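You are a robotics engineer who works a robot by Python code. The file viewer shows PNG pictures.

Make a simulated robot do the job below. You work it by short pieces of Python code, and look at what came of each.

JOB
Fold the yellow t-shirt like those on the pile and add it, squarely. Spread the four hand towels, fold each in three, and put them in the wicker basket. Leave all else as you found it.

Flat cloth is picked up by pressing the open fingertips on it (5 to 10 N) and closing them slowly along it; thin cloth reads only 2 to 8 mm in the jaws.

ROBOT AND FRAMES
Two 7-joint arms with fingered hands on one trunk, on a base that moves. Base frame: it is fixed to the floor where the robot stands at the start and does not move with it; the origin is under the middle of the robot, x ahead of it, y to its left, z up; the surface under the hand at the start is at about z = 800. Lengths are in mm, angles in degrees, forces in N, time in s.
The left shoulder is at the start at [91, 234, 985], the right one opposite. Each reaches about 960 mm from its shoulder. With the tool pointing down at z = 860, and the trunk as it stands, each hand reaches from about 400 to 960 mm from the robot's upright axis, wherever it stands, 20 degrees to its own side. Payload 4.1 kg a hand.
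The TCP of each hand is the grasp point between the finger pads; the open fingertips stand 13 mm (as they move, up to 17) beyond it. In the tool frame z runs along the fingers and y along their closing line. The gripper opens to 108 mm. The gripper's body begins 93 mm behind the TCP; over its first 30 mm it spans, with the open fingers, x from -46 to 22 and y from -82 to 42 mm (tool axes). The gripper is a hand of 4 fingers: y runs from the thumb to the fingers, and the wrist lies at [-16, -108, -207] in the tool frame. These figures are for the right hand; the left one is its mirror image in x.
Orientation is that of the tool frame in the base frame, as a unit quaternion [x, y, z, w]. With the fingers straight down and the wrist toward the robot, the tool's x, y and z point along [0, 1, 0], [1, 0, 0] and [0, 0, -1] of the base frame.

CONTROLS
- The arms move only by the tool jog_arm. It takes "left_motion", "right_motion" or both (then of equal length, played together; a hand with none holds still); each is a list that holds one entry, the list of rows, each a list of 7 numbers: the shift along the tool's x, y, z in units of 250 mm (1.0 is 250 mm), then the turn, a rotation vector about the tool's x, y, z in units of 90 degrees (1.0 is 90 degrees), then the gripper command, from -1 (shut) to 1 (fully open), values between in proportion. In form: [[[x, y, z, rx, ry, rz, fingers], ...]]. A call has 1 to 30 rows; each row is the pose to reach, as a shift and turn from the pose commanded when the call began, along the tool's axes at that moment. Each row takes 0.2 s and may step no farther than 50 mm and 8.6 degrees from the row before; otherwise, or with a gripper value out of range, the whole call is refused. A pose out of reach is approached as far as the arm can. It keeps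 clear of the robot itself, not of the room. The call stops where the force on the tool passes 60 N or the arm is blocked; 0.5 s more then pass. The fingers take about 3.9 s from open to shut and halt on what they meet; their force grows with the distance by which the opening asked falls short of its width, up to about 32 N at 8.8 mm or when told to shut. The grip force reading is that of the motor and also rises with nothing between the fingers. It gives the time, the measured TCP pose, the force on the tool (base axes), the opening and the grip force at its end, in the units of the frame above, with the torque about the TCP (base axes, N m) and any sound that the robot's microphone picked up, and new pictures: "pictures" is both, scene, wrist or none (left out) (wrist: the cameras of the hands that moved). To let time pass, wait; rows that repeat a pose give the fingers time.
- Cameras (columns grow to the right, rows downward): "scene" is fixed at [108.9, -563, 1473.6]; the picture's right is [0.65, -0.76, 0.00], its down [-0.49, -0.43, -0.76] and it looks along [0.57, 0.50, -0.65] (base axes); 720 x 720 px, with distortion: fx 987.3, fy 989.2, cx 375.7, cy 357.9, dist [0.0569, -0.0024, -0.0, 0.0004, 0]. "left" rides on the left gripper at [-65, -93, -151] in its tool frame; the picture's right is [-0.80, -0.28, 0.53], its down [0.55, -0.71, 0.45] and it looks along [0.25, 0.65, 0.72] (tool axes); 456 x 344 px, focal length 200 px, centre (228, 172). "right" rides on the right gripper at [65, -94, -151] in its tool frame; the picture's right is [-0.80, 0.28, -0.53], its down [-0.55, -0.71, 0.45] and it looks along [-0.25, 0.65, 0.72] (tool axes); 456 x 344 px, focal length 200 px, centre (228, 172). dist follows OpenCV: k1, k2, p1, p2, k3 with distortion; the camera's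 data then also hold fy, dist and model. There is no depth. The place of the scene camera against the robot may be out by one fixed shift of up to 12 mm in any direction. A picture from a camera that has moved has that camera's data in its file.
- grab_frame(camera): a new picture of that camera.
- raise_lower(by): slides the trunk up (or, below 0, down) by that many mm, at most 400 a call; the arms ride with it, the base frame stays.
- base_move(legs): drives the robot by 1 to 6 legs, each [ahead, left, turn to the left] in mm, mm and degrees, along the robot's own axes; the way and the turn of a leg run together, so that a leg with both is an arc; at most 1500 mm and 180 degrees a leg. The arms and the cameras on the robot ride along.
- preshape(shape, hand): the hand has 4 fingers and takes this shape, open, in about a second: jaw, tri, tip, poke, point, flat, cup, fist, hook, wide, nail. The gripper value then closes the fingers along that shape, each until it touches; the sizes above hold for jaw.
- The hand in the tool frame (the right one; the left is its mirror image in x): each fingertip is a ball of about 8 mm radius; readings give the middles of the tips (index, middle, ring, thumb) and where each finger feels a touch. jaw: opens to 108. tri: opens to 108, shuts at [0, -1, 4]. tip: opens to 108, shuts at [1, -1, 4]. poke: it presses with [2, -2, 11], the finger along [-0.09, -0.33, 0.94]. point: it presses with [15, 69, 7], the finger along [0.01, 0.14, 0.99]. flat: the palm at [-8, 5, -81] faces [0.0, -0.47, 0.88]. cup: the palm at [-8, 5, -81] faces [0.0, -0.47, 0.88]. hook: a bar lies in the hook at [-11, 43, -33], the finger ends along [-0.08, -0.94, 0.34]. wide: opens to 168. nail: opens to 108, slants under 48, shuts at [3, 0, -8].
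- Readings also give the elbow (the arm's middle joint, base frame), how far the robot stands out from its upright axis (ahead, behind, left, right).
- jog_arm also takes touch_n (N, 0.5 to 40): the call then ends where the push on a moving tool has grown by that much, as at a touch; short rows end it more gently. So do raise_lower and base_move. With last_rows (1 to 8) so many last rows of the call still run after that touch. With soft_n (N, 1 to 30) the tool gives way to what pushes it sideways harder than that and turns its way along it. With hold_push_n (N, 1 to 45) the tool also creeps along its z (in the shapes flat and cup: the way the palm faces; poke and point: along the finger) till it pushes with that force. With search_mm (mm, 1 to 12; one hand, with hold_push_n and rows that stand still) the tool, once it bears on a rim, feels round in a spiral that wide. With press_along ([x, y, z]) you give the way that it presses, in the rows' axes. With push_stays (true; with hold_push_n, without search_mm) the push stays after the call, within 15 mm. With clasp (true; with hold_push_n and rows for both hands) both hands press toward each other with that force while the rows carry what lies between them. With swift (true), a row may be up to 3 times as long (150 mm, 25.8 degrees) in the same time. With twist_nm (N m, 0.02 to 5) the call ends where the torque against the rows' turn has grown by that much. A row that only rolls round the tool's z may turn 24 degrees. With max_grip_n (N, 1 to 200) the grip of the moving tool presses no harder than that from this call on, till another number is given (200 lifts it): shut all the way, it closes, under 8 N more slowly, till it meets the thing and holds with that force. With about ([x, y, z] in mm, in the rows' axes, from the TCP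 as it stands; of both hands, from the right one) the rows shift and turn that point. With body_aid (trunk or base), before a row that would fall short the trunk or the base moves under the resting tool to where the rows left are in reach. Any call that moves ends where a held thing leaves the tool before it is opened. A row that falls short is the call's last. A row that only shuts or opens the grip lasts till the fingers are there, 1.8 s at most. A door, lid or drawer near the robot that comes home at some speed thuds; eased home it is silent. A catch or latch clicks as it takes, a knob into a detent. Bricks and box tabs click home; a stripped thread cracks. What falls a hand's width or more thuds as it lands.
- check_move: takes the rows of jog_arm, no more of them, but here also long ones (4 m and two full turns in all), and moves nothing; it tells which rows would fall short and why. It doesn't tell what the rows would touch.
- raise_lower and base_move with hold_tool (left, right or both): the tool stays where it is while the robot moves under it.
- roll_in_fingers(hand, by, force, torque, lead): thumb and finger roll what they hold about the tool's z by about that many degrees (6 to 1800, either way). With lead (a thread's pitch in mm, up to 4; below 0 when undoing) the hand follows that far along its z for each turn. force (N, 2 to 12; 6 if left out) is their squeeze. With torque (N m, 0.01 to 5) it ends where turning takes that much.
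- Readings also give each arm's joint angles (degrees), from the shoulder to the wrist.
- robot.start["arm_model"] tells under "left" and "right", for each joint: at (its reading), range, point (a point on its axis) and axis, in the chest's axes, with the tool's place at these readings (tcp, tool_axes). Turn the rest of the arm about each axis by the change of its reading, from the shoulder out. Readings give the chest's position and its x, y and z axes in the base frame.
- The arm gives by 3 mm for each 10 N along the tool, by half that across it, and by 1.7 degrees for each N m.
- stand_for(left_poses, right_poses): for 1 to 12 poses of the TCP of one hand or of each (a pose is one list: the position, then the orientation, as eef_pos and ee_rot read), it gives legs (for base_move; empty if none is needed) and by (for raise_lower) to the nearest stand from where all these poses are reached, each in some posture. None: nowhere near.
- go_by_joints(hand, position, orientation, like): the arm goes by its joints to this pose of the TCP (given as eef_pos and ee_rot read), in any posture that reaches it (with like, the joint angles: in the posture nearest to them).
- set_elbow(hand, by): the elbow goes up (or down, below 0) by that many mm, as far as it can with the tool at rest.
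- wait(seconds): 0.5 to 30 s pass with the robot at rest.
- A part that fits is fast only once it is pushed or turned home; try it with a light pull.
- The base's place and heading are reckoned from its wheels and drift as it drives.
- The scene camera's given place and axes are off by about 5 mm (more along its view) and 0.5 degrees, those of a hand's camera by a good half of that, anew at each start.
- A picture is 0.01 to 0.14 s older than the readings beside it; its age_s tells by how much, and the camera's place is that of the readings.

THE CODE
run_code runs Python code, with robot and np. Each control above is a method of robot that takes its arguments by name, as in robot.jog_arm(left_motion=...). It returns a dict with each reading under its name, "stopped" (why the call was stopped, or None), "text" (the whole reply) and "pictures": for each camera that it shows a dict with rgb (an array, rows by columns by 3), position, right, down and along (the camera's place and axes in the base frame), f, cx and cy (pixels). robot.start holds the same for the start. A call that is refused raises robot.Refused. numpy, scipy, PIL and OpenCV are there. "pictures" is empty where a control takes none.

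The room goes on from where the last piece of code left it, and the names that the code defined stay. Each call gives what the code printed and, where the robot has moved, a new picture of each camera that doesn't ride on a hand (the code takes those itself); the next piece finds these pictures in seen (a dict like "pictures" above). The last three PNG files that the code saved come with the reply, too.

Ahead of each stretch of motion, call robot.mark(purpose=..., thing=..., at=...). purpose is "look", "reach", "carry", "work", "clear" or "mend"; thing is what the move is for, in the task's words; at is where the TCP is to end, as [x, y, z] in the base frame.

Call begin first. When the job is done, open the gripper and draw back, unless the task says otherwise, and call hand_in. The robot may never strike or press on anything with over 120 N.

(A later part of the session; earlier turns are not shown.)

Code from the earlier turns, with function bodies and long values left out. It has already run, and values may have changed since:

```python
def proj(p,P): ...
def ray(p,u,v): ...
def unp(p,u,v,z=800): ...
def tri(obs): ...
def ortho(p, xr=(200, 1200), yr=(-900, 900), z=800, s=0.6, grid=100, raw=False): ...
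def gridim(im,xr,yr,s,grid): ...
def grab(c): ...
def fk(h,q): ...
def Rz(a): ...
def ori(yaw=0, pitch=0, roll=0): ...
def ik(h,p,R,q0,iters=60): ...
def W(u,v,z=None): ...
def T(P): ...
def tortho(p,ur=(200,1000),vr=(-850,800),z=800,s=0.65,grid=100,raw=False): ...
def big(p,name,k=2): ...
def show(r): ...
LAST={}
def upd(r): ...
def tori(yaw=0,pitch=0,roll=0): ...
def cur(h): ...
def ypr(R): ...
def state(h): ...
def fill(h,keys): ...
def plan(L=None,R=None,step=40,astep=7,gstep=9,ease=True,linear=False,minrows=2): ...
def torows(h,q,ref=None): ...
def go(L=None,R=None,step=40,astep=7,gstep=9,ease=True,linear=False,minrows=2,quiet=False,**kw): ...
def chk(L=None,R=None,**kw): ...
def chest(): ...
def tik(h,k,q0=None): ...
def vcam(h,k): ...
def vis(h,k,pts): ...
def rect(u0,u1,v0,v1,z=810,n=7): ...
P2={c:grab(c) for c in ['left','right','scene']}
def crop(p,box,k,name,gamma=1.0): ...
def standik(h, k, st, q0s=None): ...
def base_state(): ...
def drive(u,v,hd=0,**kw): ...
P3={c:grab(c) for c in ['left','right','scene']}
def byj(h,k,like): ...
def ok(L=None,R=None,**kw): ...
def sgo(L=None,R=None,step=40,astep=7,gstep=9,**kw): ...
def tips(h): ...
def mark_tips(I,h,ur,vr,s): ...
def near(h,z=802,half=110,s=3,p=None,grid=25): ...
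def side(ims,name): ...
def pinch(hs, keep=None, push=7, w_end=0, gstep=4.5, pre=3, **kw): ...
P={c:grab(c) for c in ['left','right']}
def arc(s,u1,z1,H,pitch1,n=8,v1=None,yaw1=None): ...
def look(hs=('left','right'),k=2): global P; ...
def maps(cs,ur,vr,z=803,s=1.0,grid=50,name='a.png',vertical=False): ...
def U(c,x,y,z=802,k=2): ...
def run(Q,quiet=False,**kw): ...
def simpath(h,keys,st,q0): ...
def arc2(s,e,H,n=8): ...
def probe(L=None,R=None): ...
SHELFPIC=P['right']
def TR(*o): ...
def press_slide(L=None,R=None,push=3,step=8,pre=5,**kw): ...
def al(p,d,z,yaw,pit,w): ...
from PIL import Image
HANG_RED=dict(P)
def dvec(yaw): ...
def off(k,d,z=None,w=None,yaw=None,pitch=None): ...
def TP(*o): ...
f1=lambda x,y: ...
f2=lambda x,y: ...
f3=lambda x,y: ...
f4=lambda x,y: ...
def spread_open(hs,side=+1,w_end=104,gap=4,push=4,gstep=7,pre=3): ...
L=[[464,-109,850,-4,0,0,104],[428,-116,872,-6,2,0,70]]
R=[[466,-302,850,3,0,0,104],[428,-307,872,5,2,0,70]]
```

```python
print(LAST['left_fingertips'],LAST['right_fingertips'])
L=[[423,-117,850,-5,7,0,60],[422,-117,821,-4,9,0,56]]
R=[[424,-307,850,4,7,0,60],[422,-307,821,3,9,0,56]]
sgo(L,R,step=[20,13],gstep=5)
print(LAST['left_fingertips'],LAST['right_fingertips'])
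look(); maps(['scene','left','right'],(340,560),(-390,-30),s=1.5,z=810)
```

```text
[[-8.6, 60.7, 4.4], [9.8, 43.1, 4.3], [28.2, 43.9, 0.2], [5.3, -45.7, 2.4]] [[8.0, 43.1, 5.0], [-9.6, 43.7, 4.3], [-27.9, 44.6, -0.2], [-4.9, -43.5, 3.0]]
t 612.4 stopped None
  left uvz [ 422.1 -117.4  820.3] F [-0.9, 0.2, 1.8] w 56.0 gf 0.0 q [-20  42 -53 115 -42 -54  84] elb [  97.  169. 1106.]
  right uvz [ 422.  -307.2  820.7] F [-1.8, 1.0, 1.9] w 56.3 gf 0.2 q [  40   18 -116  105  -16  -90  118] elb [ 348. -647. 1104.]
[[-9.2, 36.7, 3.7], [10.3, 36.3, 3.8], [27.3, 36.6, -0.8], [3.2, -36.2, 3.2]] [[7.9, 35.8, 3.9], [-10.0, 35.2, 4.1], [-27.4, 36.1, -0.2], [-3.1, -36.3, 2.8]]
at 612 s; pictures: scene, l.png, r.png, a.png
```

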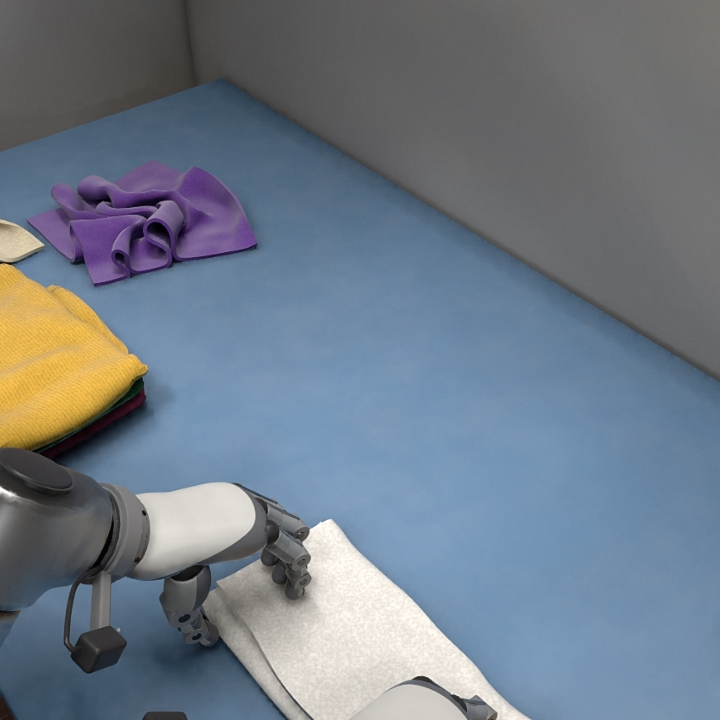

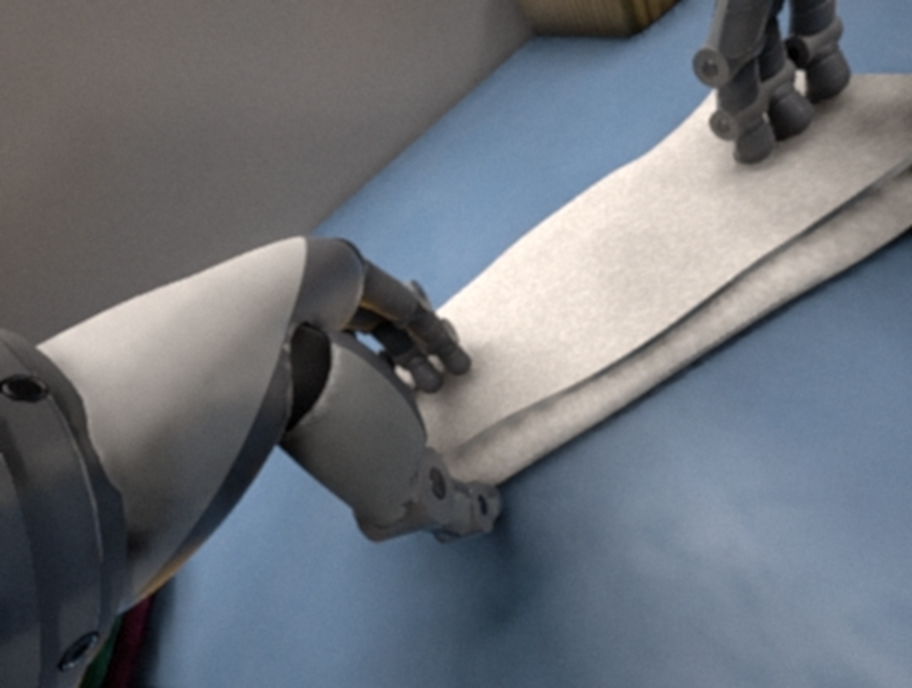

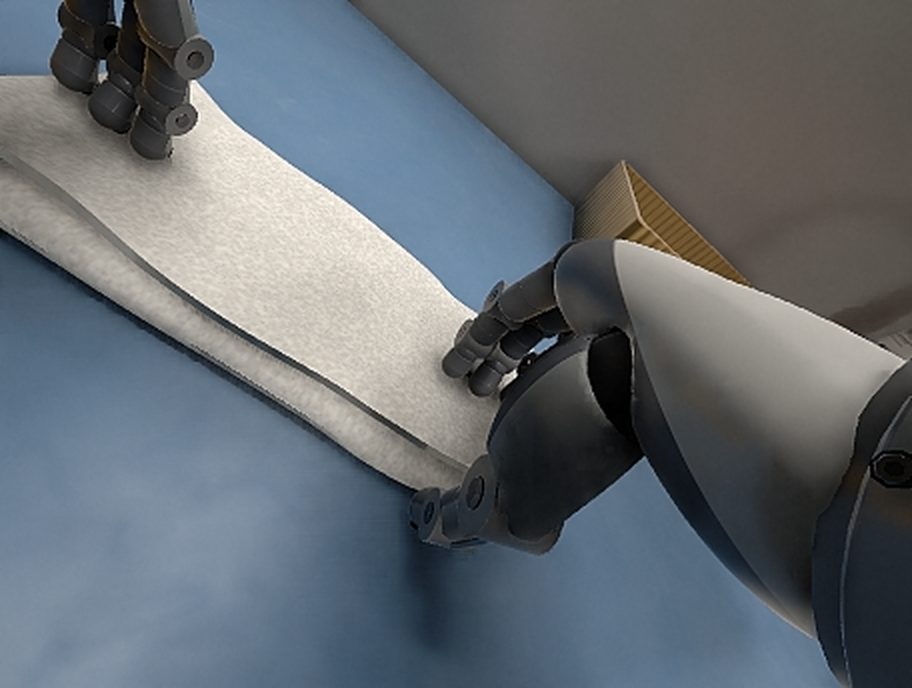

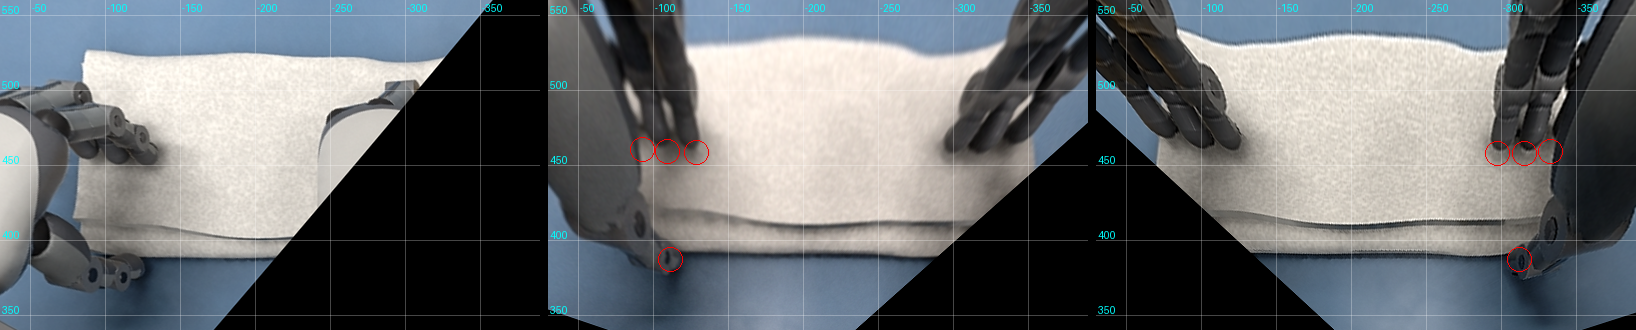

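```python
r=pinch(['left','right'],keep={'left':0.8,'right':0.8},push=8,pre=3,max_grip_n=20)
sl,sr=state('left'),state('right'); print(sl.round(),sr.round())
robot.mark(purpose='carry',thing='folded white hand towel to the wicker basket',at=list(W(788,-560,853)))
L=[off(sl,6,845,pitch=8),[490,-120,905,-6,8,0]]
R=[off(sr,6,845,pitch=8),[490,-307,905,5,8,0]]
sgo(L,R,step=[13,24])
look()
```

```text
t 616.5 stopped None
  left uvz [ 443.7 -119.6  817.4] F [-3.4, 0.2, 7.0] w 15.1 gf 19.7 q [-17  41 -52 113 -40 -53  83] elb [ 113.  163. 1099.]
  right uvz [ 442.  -305.4  817.8] F [-1.3, 0.3, 8.0] w 15.1 gf 20.7 q [  41   18 -114  103  -15  -87  117] elb [ 352. -647. 1107.]
['left_fingertips: [[-8.6, 13.3, 2.0], [10.3, 15.3, 2.8], [26.7, 11.7, 1.1], [-2.0, -6.8, 1.0]]', 'right_fingertips: [[9.5, 14.9, 4.0], [-10.2, 15.1, 3.7], [-27.0, 13.2, 0.8], [1.0, -7.3, 0.2]]']
[ 444. -120.  817.   -4.    9.   -0.    0.] [ 442. -305.  818.    3.    9.    0.    0.]
t 618.4 stopped None
  left uvz [ 489.7 -119.7  905.9] F [-0.6, -0.7, -0.1] w 10.6 gf 20.4 q [-10  46 -52 128 -24 -66  72] elb [ 169.  188. 1115.]
  right uvz [ 491.6 -306.8  906.9] F [0.4, 1.3, -0.1] w 11.8 gf 20.0 q [  49   22 -106  115   -6  -90  109] elb [ 396. -666. 1155.]
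at 618 s; pictures: scene, l.png, r.png
```

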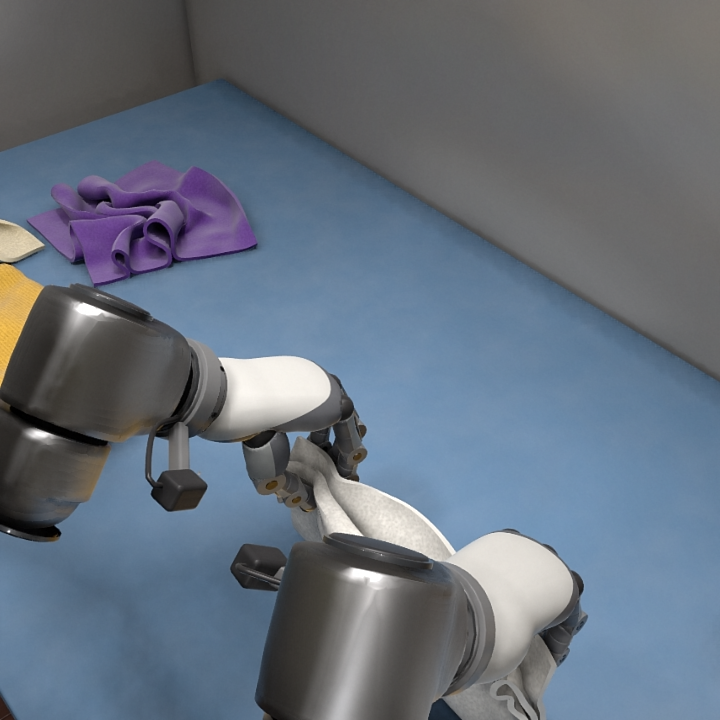

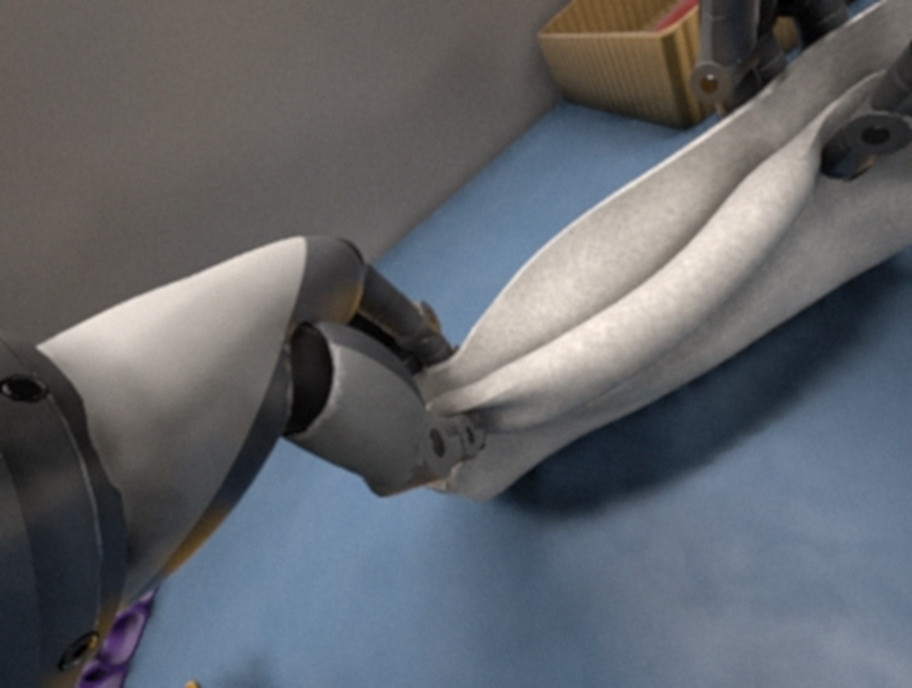

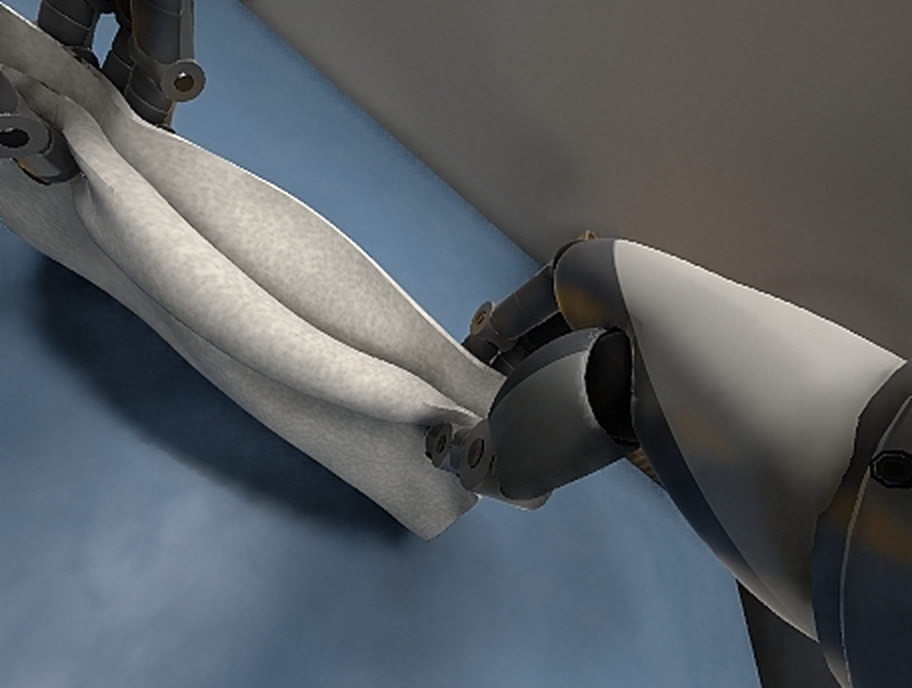

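```python
L=[[570,-150,965,-8,8,0],[690,-270,1015,-10,9,0],[800,-440,1015,-14,10,0],[852,-466,945,-14,10,0]]
R=[[570,-337,965,6,8,0],[690,-457,1015,8,9,0],[800,-627,1015,10,10,0],[852,-653,945,10,10,0]]
sgo(L,R,step=[30,38,38,25])
look(); maps(['left','right'],(740,960),(-740,-380),s=2.2,z=860,grid=25)
```

```text
t 625.5 stopped None
  left uvz [ 852.3 -466.6  943.9] F [0.0, -0.8, 0.1] w 7.8 gf 20.2 q [ 52   4 -58  52   5 -51  64] elb [ 484. -168. 1169.]
  right uvz [ 851.8 -652.2  944.1] F [1.2, 0.5, -0.7] w 11.8 gf 19.6 q [ 63  43 -97  64  25 -14  76] elb [ 417. -773. 1289.]
at 626 s; pictures: scene, l.png, r.png, a.png
```

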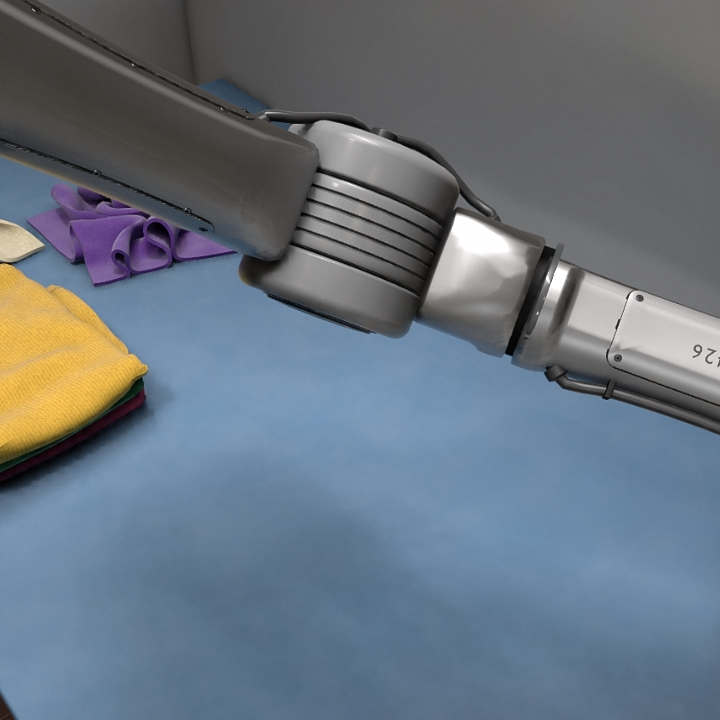

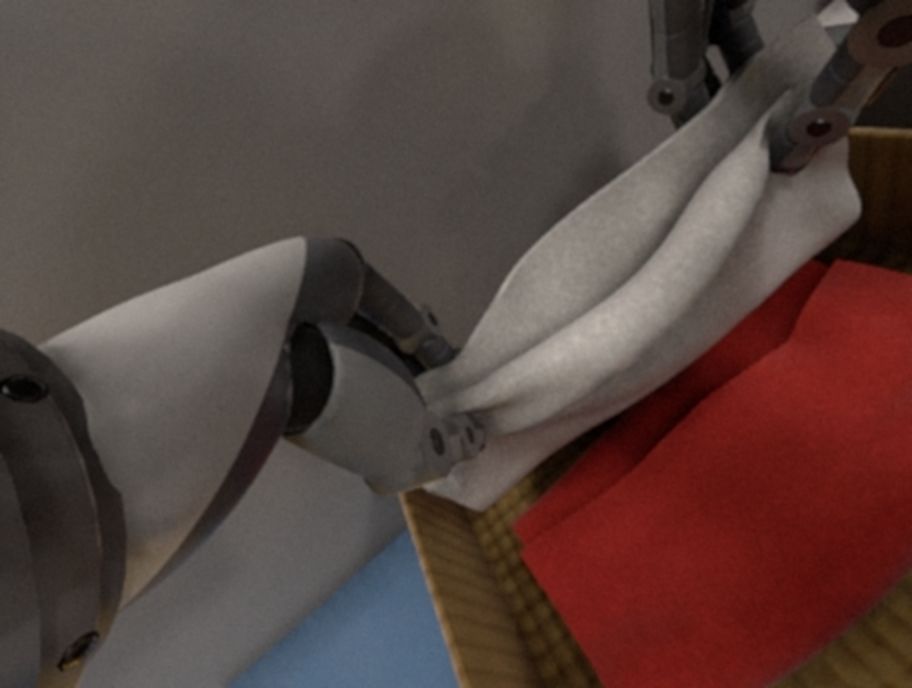

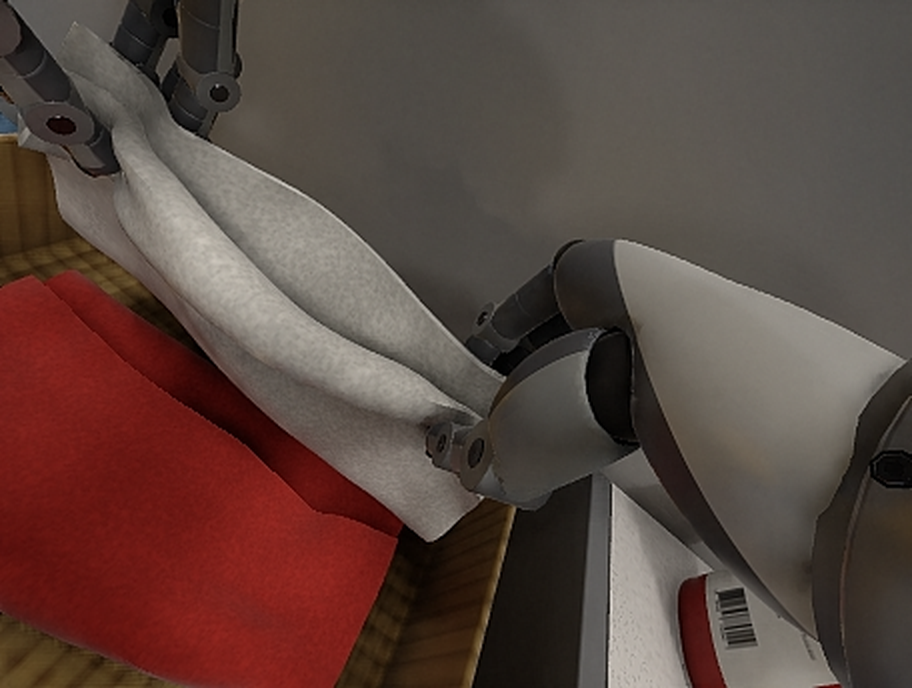

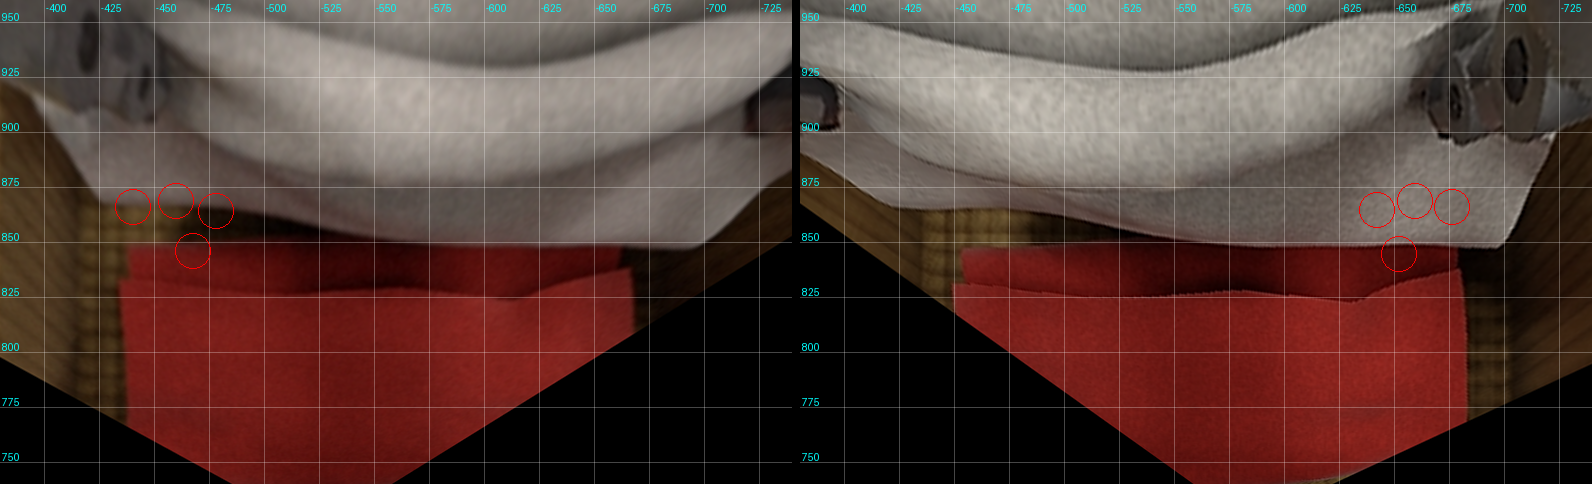

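```python
L=[[866,-466,918,-14,10,0],[854,-466,900,-14,9,0],[822,-466,870,-12,6,0],[799,-466,852,-12,2,0]]
R=[[872,-652,918,10,10,0],[860,-652,900,10,9,0],[824,-652,870,10,6,0],[799,-652,852,10,2,0]]
sgo(L,R,step=[15,14,15,12])
robot.mark(purpose='clear',thing='folded white hand towel in the basket',at=list(W(720,-540,1010)))
L=[[779,-463,854,-10,-4,0,40],[756,-461,859,-10,-11,0,36],[754,-460,890,-12,-11,0,38],[750,-452,960,-20,-10,0,44],[720,-430,1010,-30,-12,0,44]]
R=[[779,-654,854,8,-4,0,40],[756,-655,859,8,-11,0,36],[754,-655,890,10,-11,0,38],[750,-650,960,14,-8,0,44],[720,-640,1020,20,-8,0,44]]
sgo(L,R,step=[14,13,20,35,35],gstep=8,astep=5)
look()
maps(['left','right'],(660,960),(-760,-360),s=2,z=835)
```

```text
t 628.6 stopped None
  left uvz [ 798.9 -466.   851.9] F [-0.3, -2.2, 1.2] w 7.6 gf 20.3 q [ 49  -1 -62  43   8 -49  66] elb [ 458. -189. 1148.]
  right uvz [ 799.4 -653.   851.3] F [0.5, 0.7, 0.5] w 11.2 gf 20.1 q [  60   39 -103   60   32  -13   73] elb [ 414. -756. 1255.]
t 631.9 stopped None
  left uvz [ 718.4 -429.7 1010.1] F [0.3, -2.2, 0.9] w 42.6 gf 0.0 q [ 49  14 -52  88  30 -84  43] elb [ 493.  -97. 1165.]
  right uvz [ 719.  -639.8 1021.1] F [0.2, 0.8, -0.7] w 42.3 gf 0.1 q [  90   56 -126   99   53  -18   64] elb [ 413. -802. 1465.]
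at 632 s; pictures: scene, l.png, r.png, a.png
```

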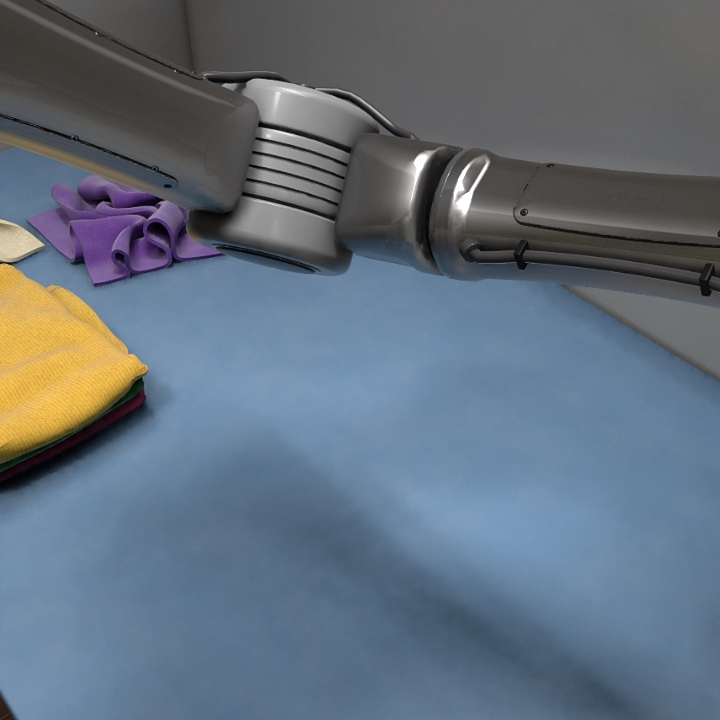

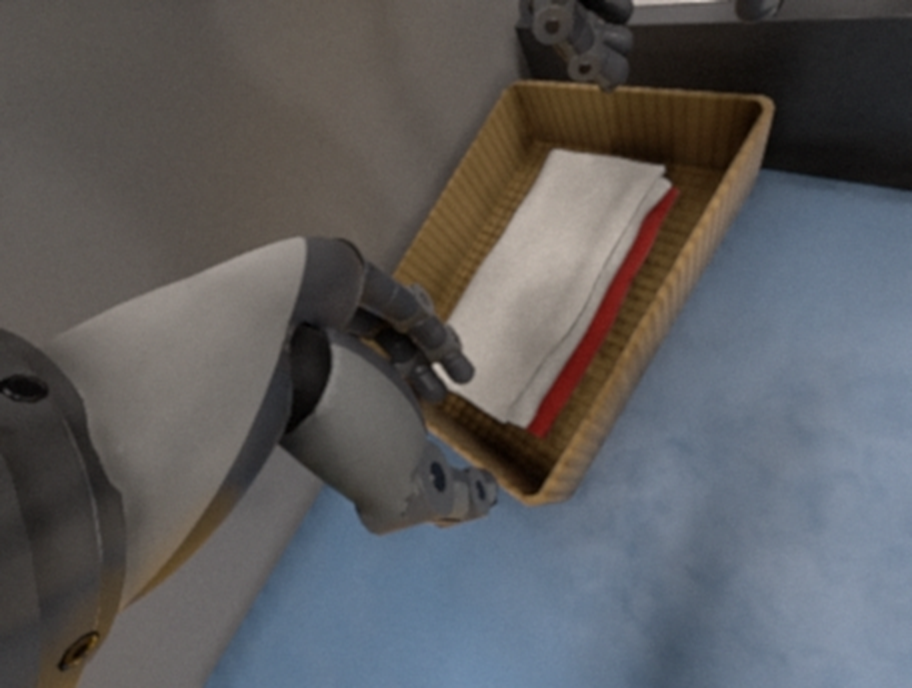

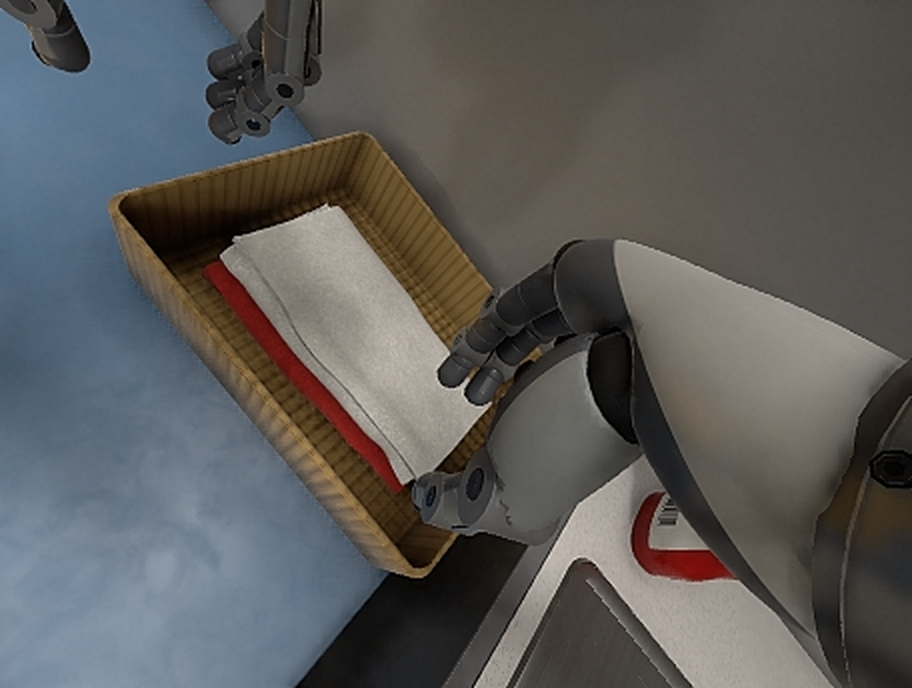

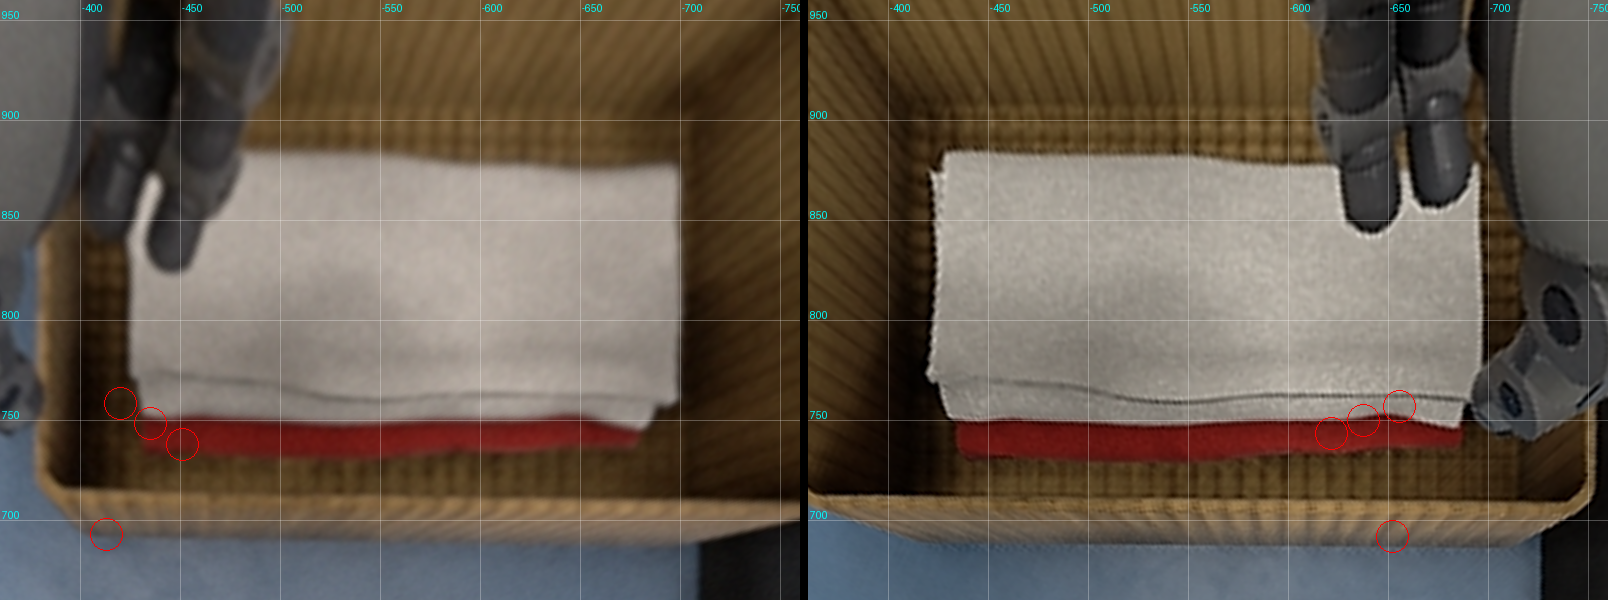

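```python
BASKET2=dict(P)
crop(P2['left'],(340,150,456,344),5,'a.png',0.45); crop(P3['left'],(376,180,456,344),5,'b.png',0.45); crop(SHELFPIC,(40,0,270,140),4,'c.png',0.5)
side([Image.open('a.png'),Image.open('b.png'),Image.open('c.png')],'a.png')
```

```text
at 632 s; pictures: b.png, c.png, a.png
```

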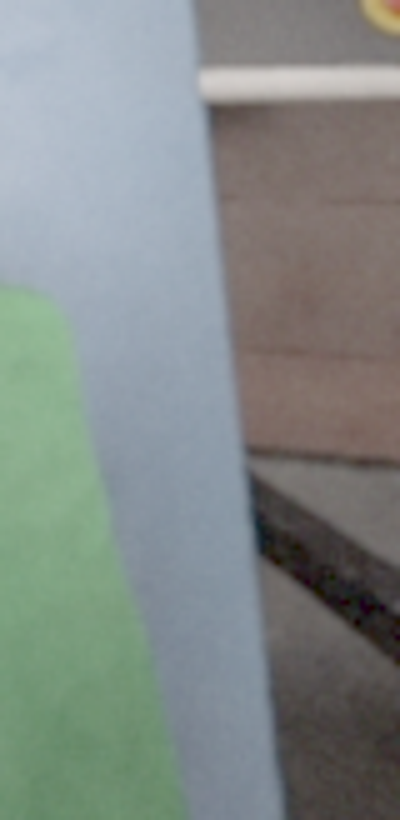

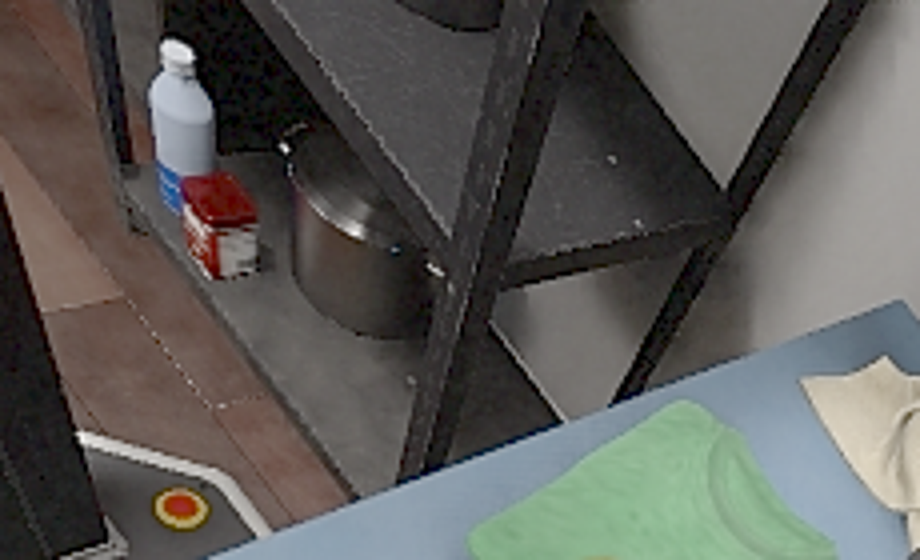

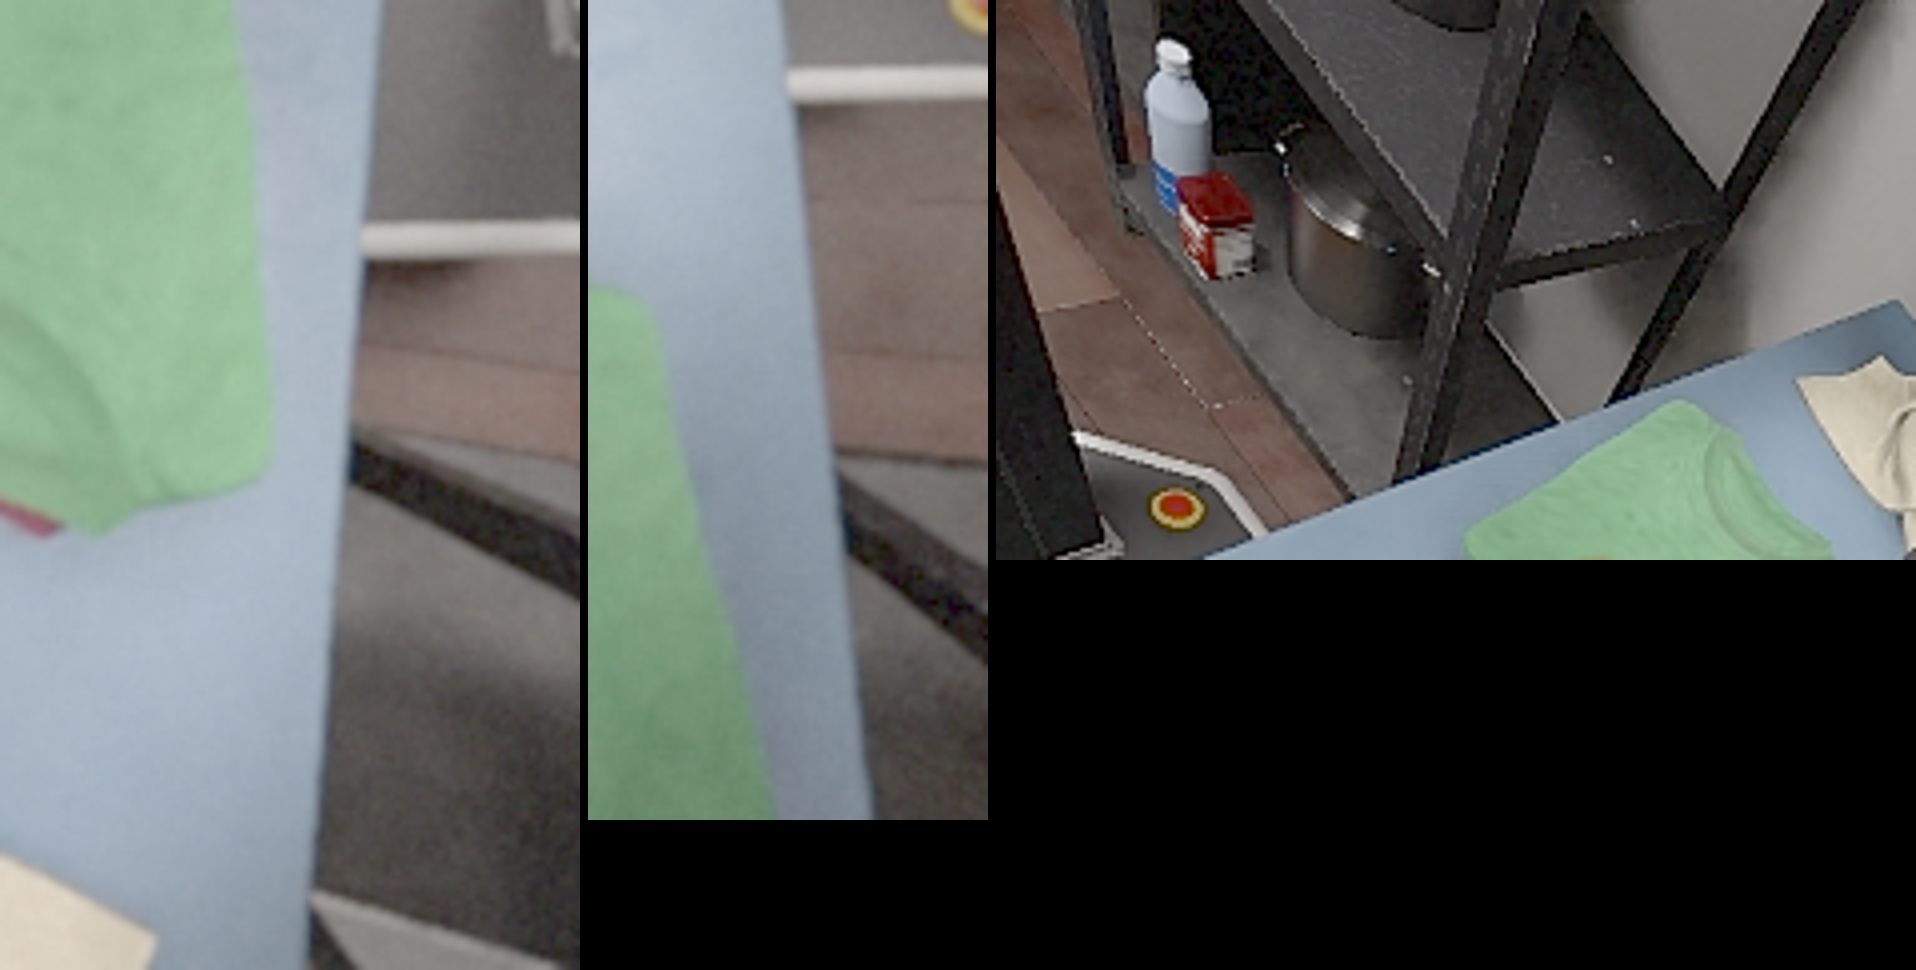

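```python
def bear(p,x,y):
    o=T(p['position']); X=T(unp(p,x,y,500)); d=(X-o)[:2]; return o[:2],d/np.linalg.norm(d)
def inter(*bs):
    A=[];b=[]
    for o,d in bs: n=np.array([-d[1],d[0]]); A.append(n); b.append(n@o)
    x=np.linalg.lstsq(np.array(A),np.array(b),rcond=None)[0]; return x.round(),(np.array(A)@x-b).round()
print('leg',inter(bear(P2['left'],340+500/5,150+525/5),bear(P3['left'],376+(920-588)/5,180+560/5),bear(SHELFPIC,40+470/4,290/4)))
for z in (0,100,150): print('bottom shelf edge',z,T(unp(P2['left'],340+550/5,150+457/5,z)).round(),T(unp(SHELFPIC,40+250/4,360/4,z)).round())
sc=grab('scene'); crop(sc,(0,140,280,300),5,'a.png',0.8)
crop(HANG_RED['right'],(0,35,150,175),7,'b.png',0.8)
crop(robot.start['pictures']['scene'],(0,140,280,300),5,'c.png',0.8)
```

```text
leg (array([-22., 446.]), array([ 0., -0.,  0.]))
bottom shelf edge 0 [-210.  437.    0.] [-422.  454.    0.]
bottom shelf edge 100 [-158.  424.  100.] [-351.  412.  100.]
bottom shelf edge 150 [-132.  418.  150.] [-315.  391.  150.]
at 632 s; pictures: a.png, b.png, c.png
```

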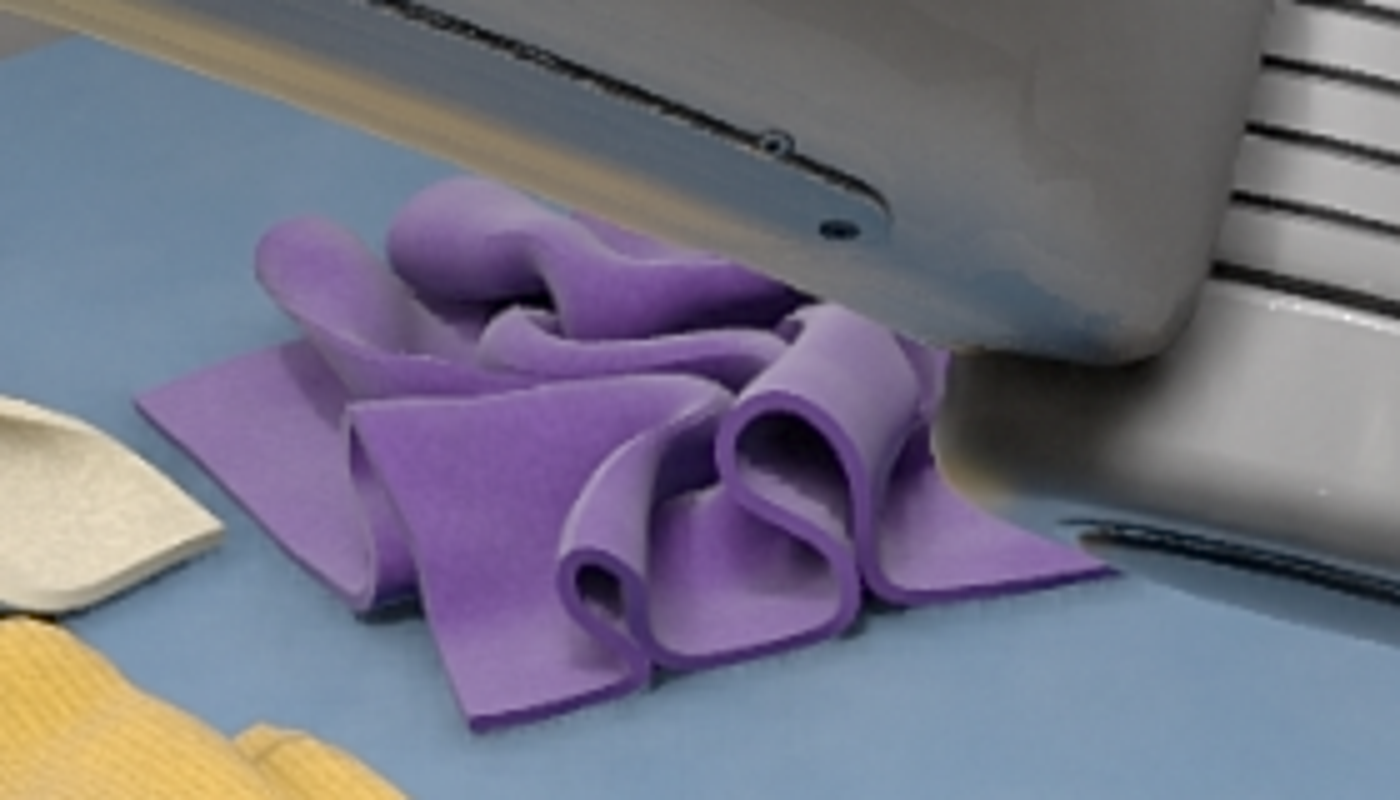

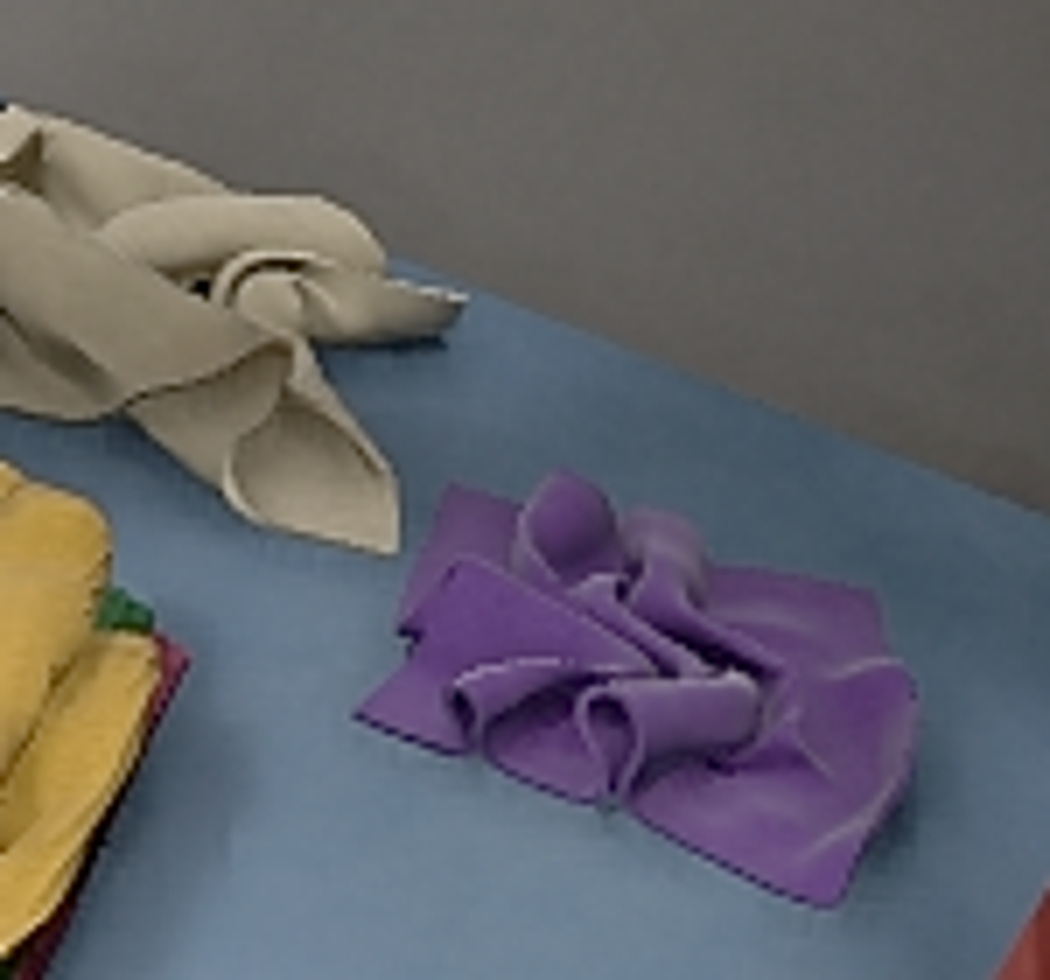

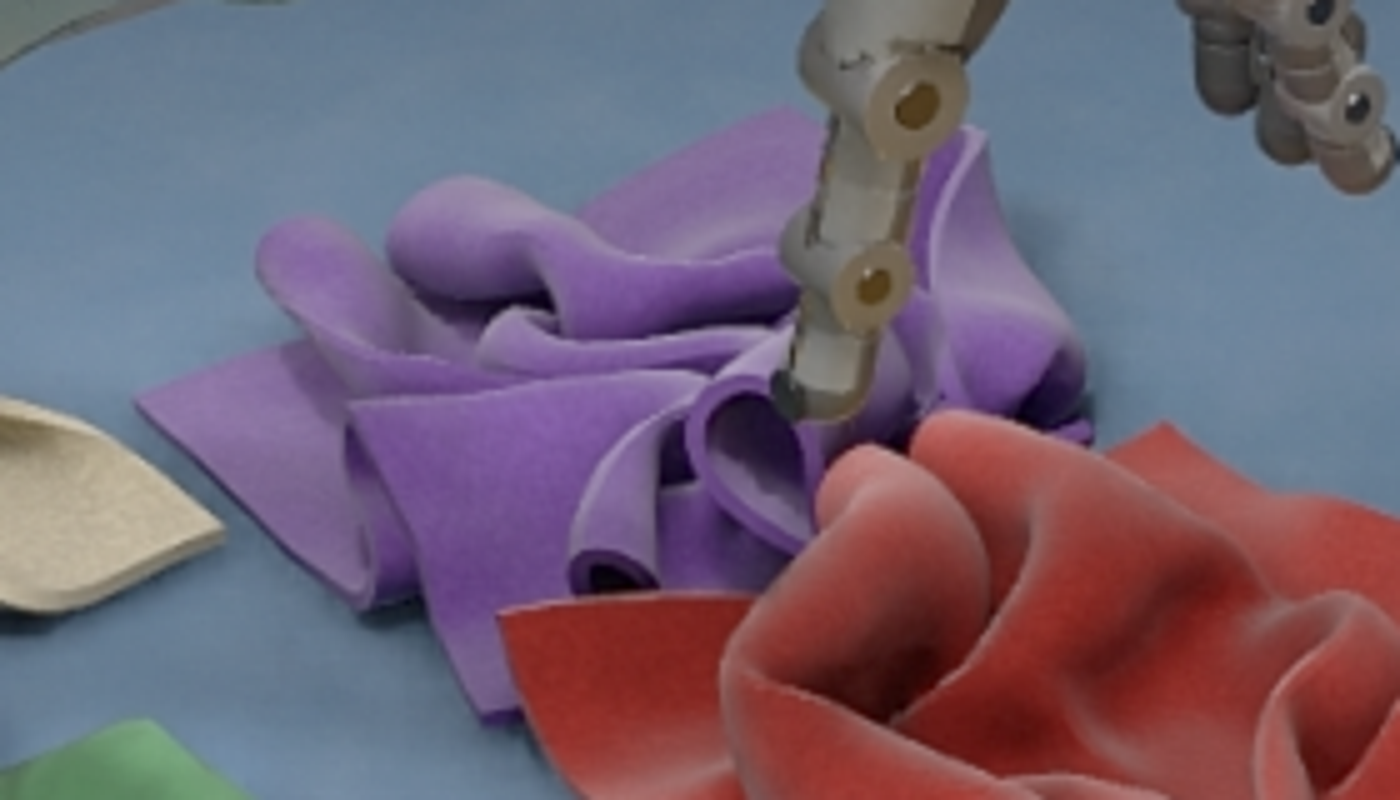

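```python
look(())
crop(P['scene'],(0,0,720,720),1.5,'s.png')
maps(['scene'],(240,950),(200,730),z=803,s=1.6,grid=50,name='a.png')
print(base_state(),state('left'),state('right'))
print(LAST['text'] if 'text' in LAST else LAST.keys())
```

```text
[  71.65469219 -299.21688637   -7.97102788 1394.9       ] [ 7.18432936e+02 -4.29724909e+02  1.01010000e+03 -2.98431879e+01
 -1.15590252e+01  3.25624462e-01  4.40000000e+01] [ 7.19034892e+02 -6.39760638e+02  1.02110000e+03  2.01230713e+01
 -7.66666658e+00 -6.17686646e-02  4.40000000e+01]
dict_keys(['stopped', 'time', 'left_eef_pos', 'left_ee_rot', 'left_force', 'left_torque', 'left_grip_width', 'left_finger_force', 'left_shape', 'left_fingertips', 'left_joint angles', 'left_elbow', 'right_eef_pos', 'right_ee_rot', 'right_force', 'right_torque', 'right_grip_width', 'right_finger_force', 'right_shape', 'right_fingertips', 'right_joint angles', 'right_elbow', 'trunk travel left (down, up)', 'robot x, y, heading', 'stands out', 'chest position', 'chest axes', 'right hand out of reach, approached as far as the arm can', "left joints allow a turn about the tool's z of", "right joints allow a turn about the tool's z of", 'left_mean force', 'right_mean force', 'stopped in row 3 (right hand)', 'stopped in row 4 (left hand)', 'right_touch', 'stopped in row 4 (right hand)', 'left_touch'])
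at 632 s; pictures: s.png, a.png
```

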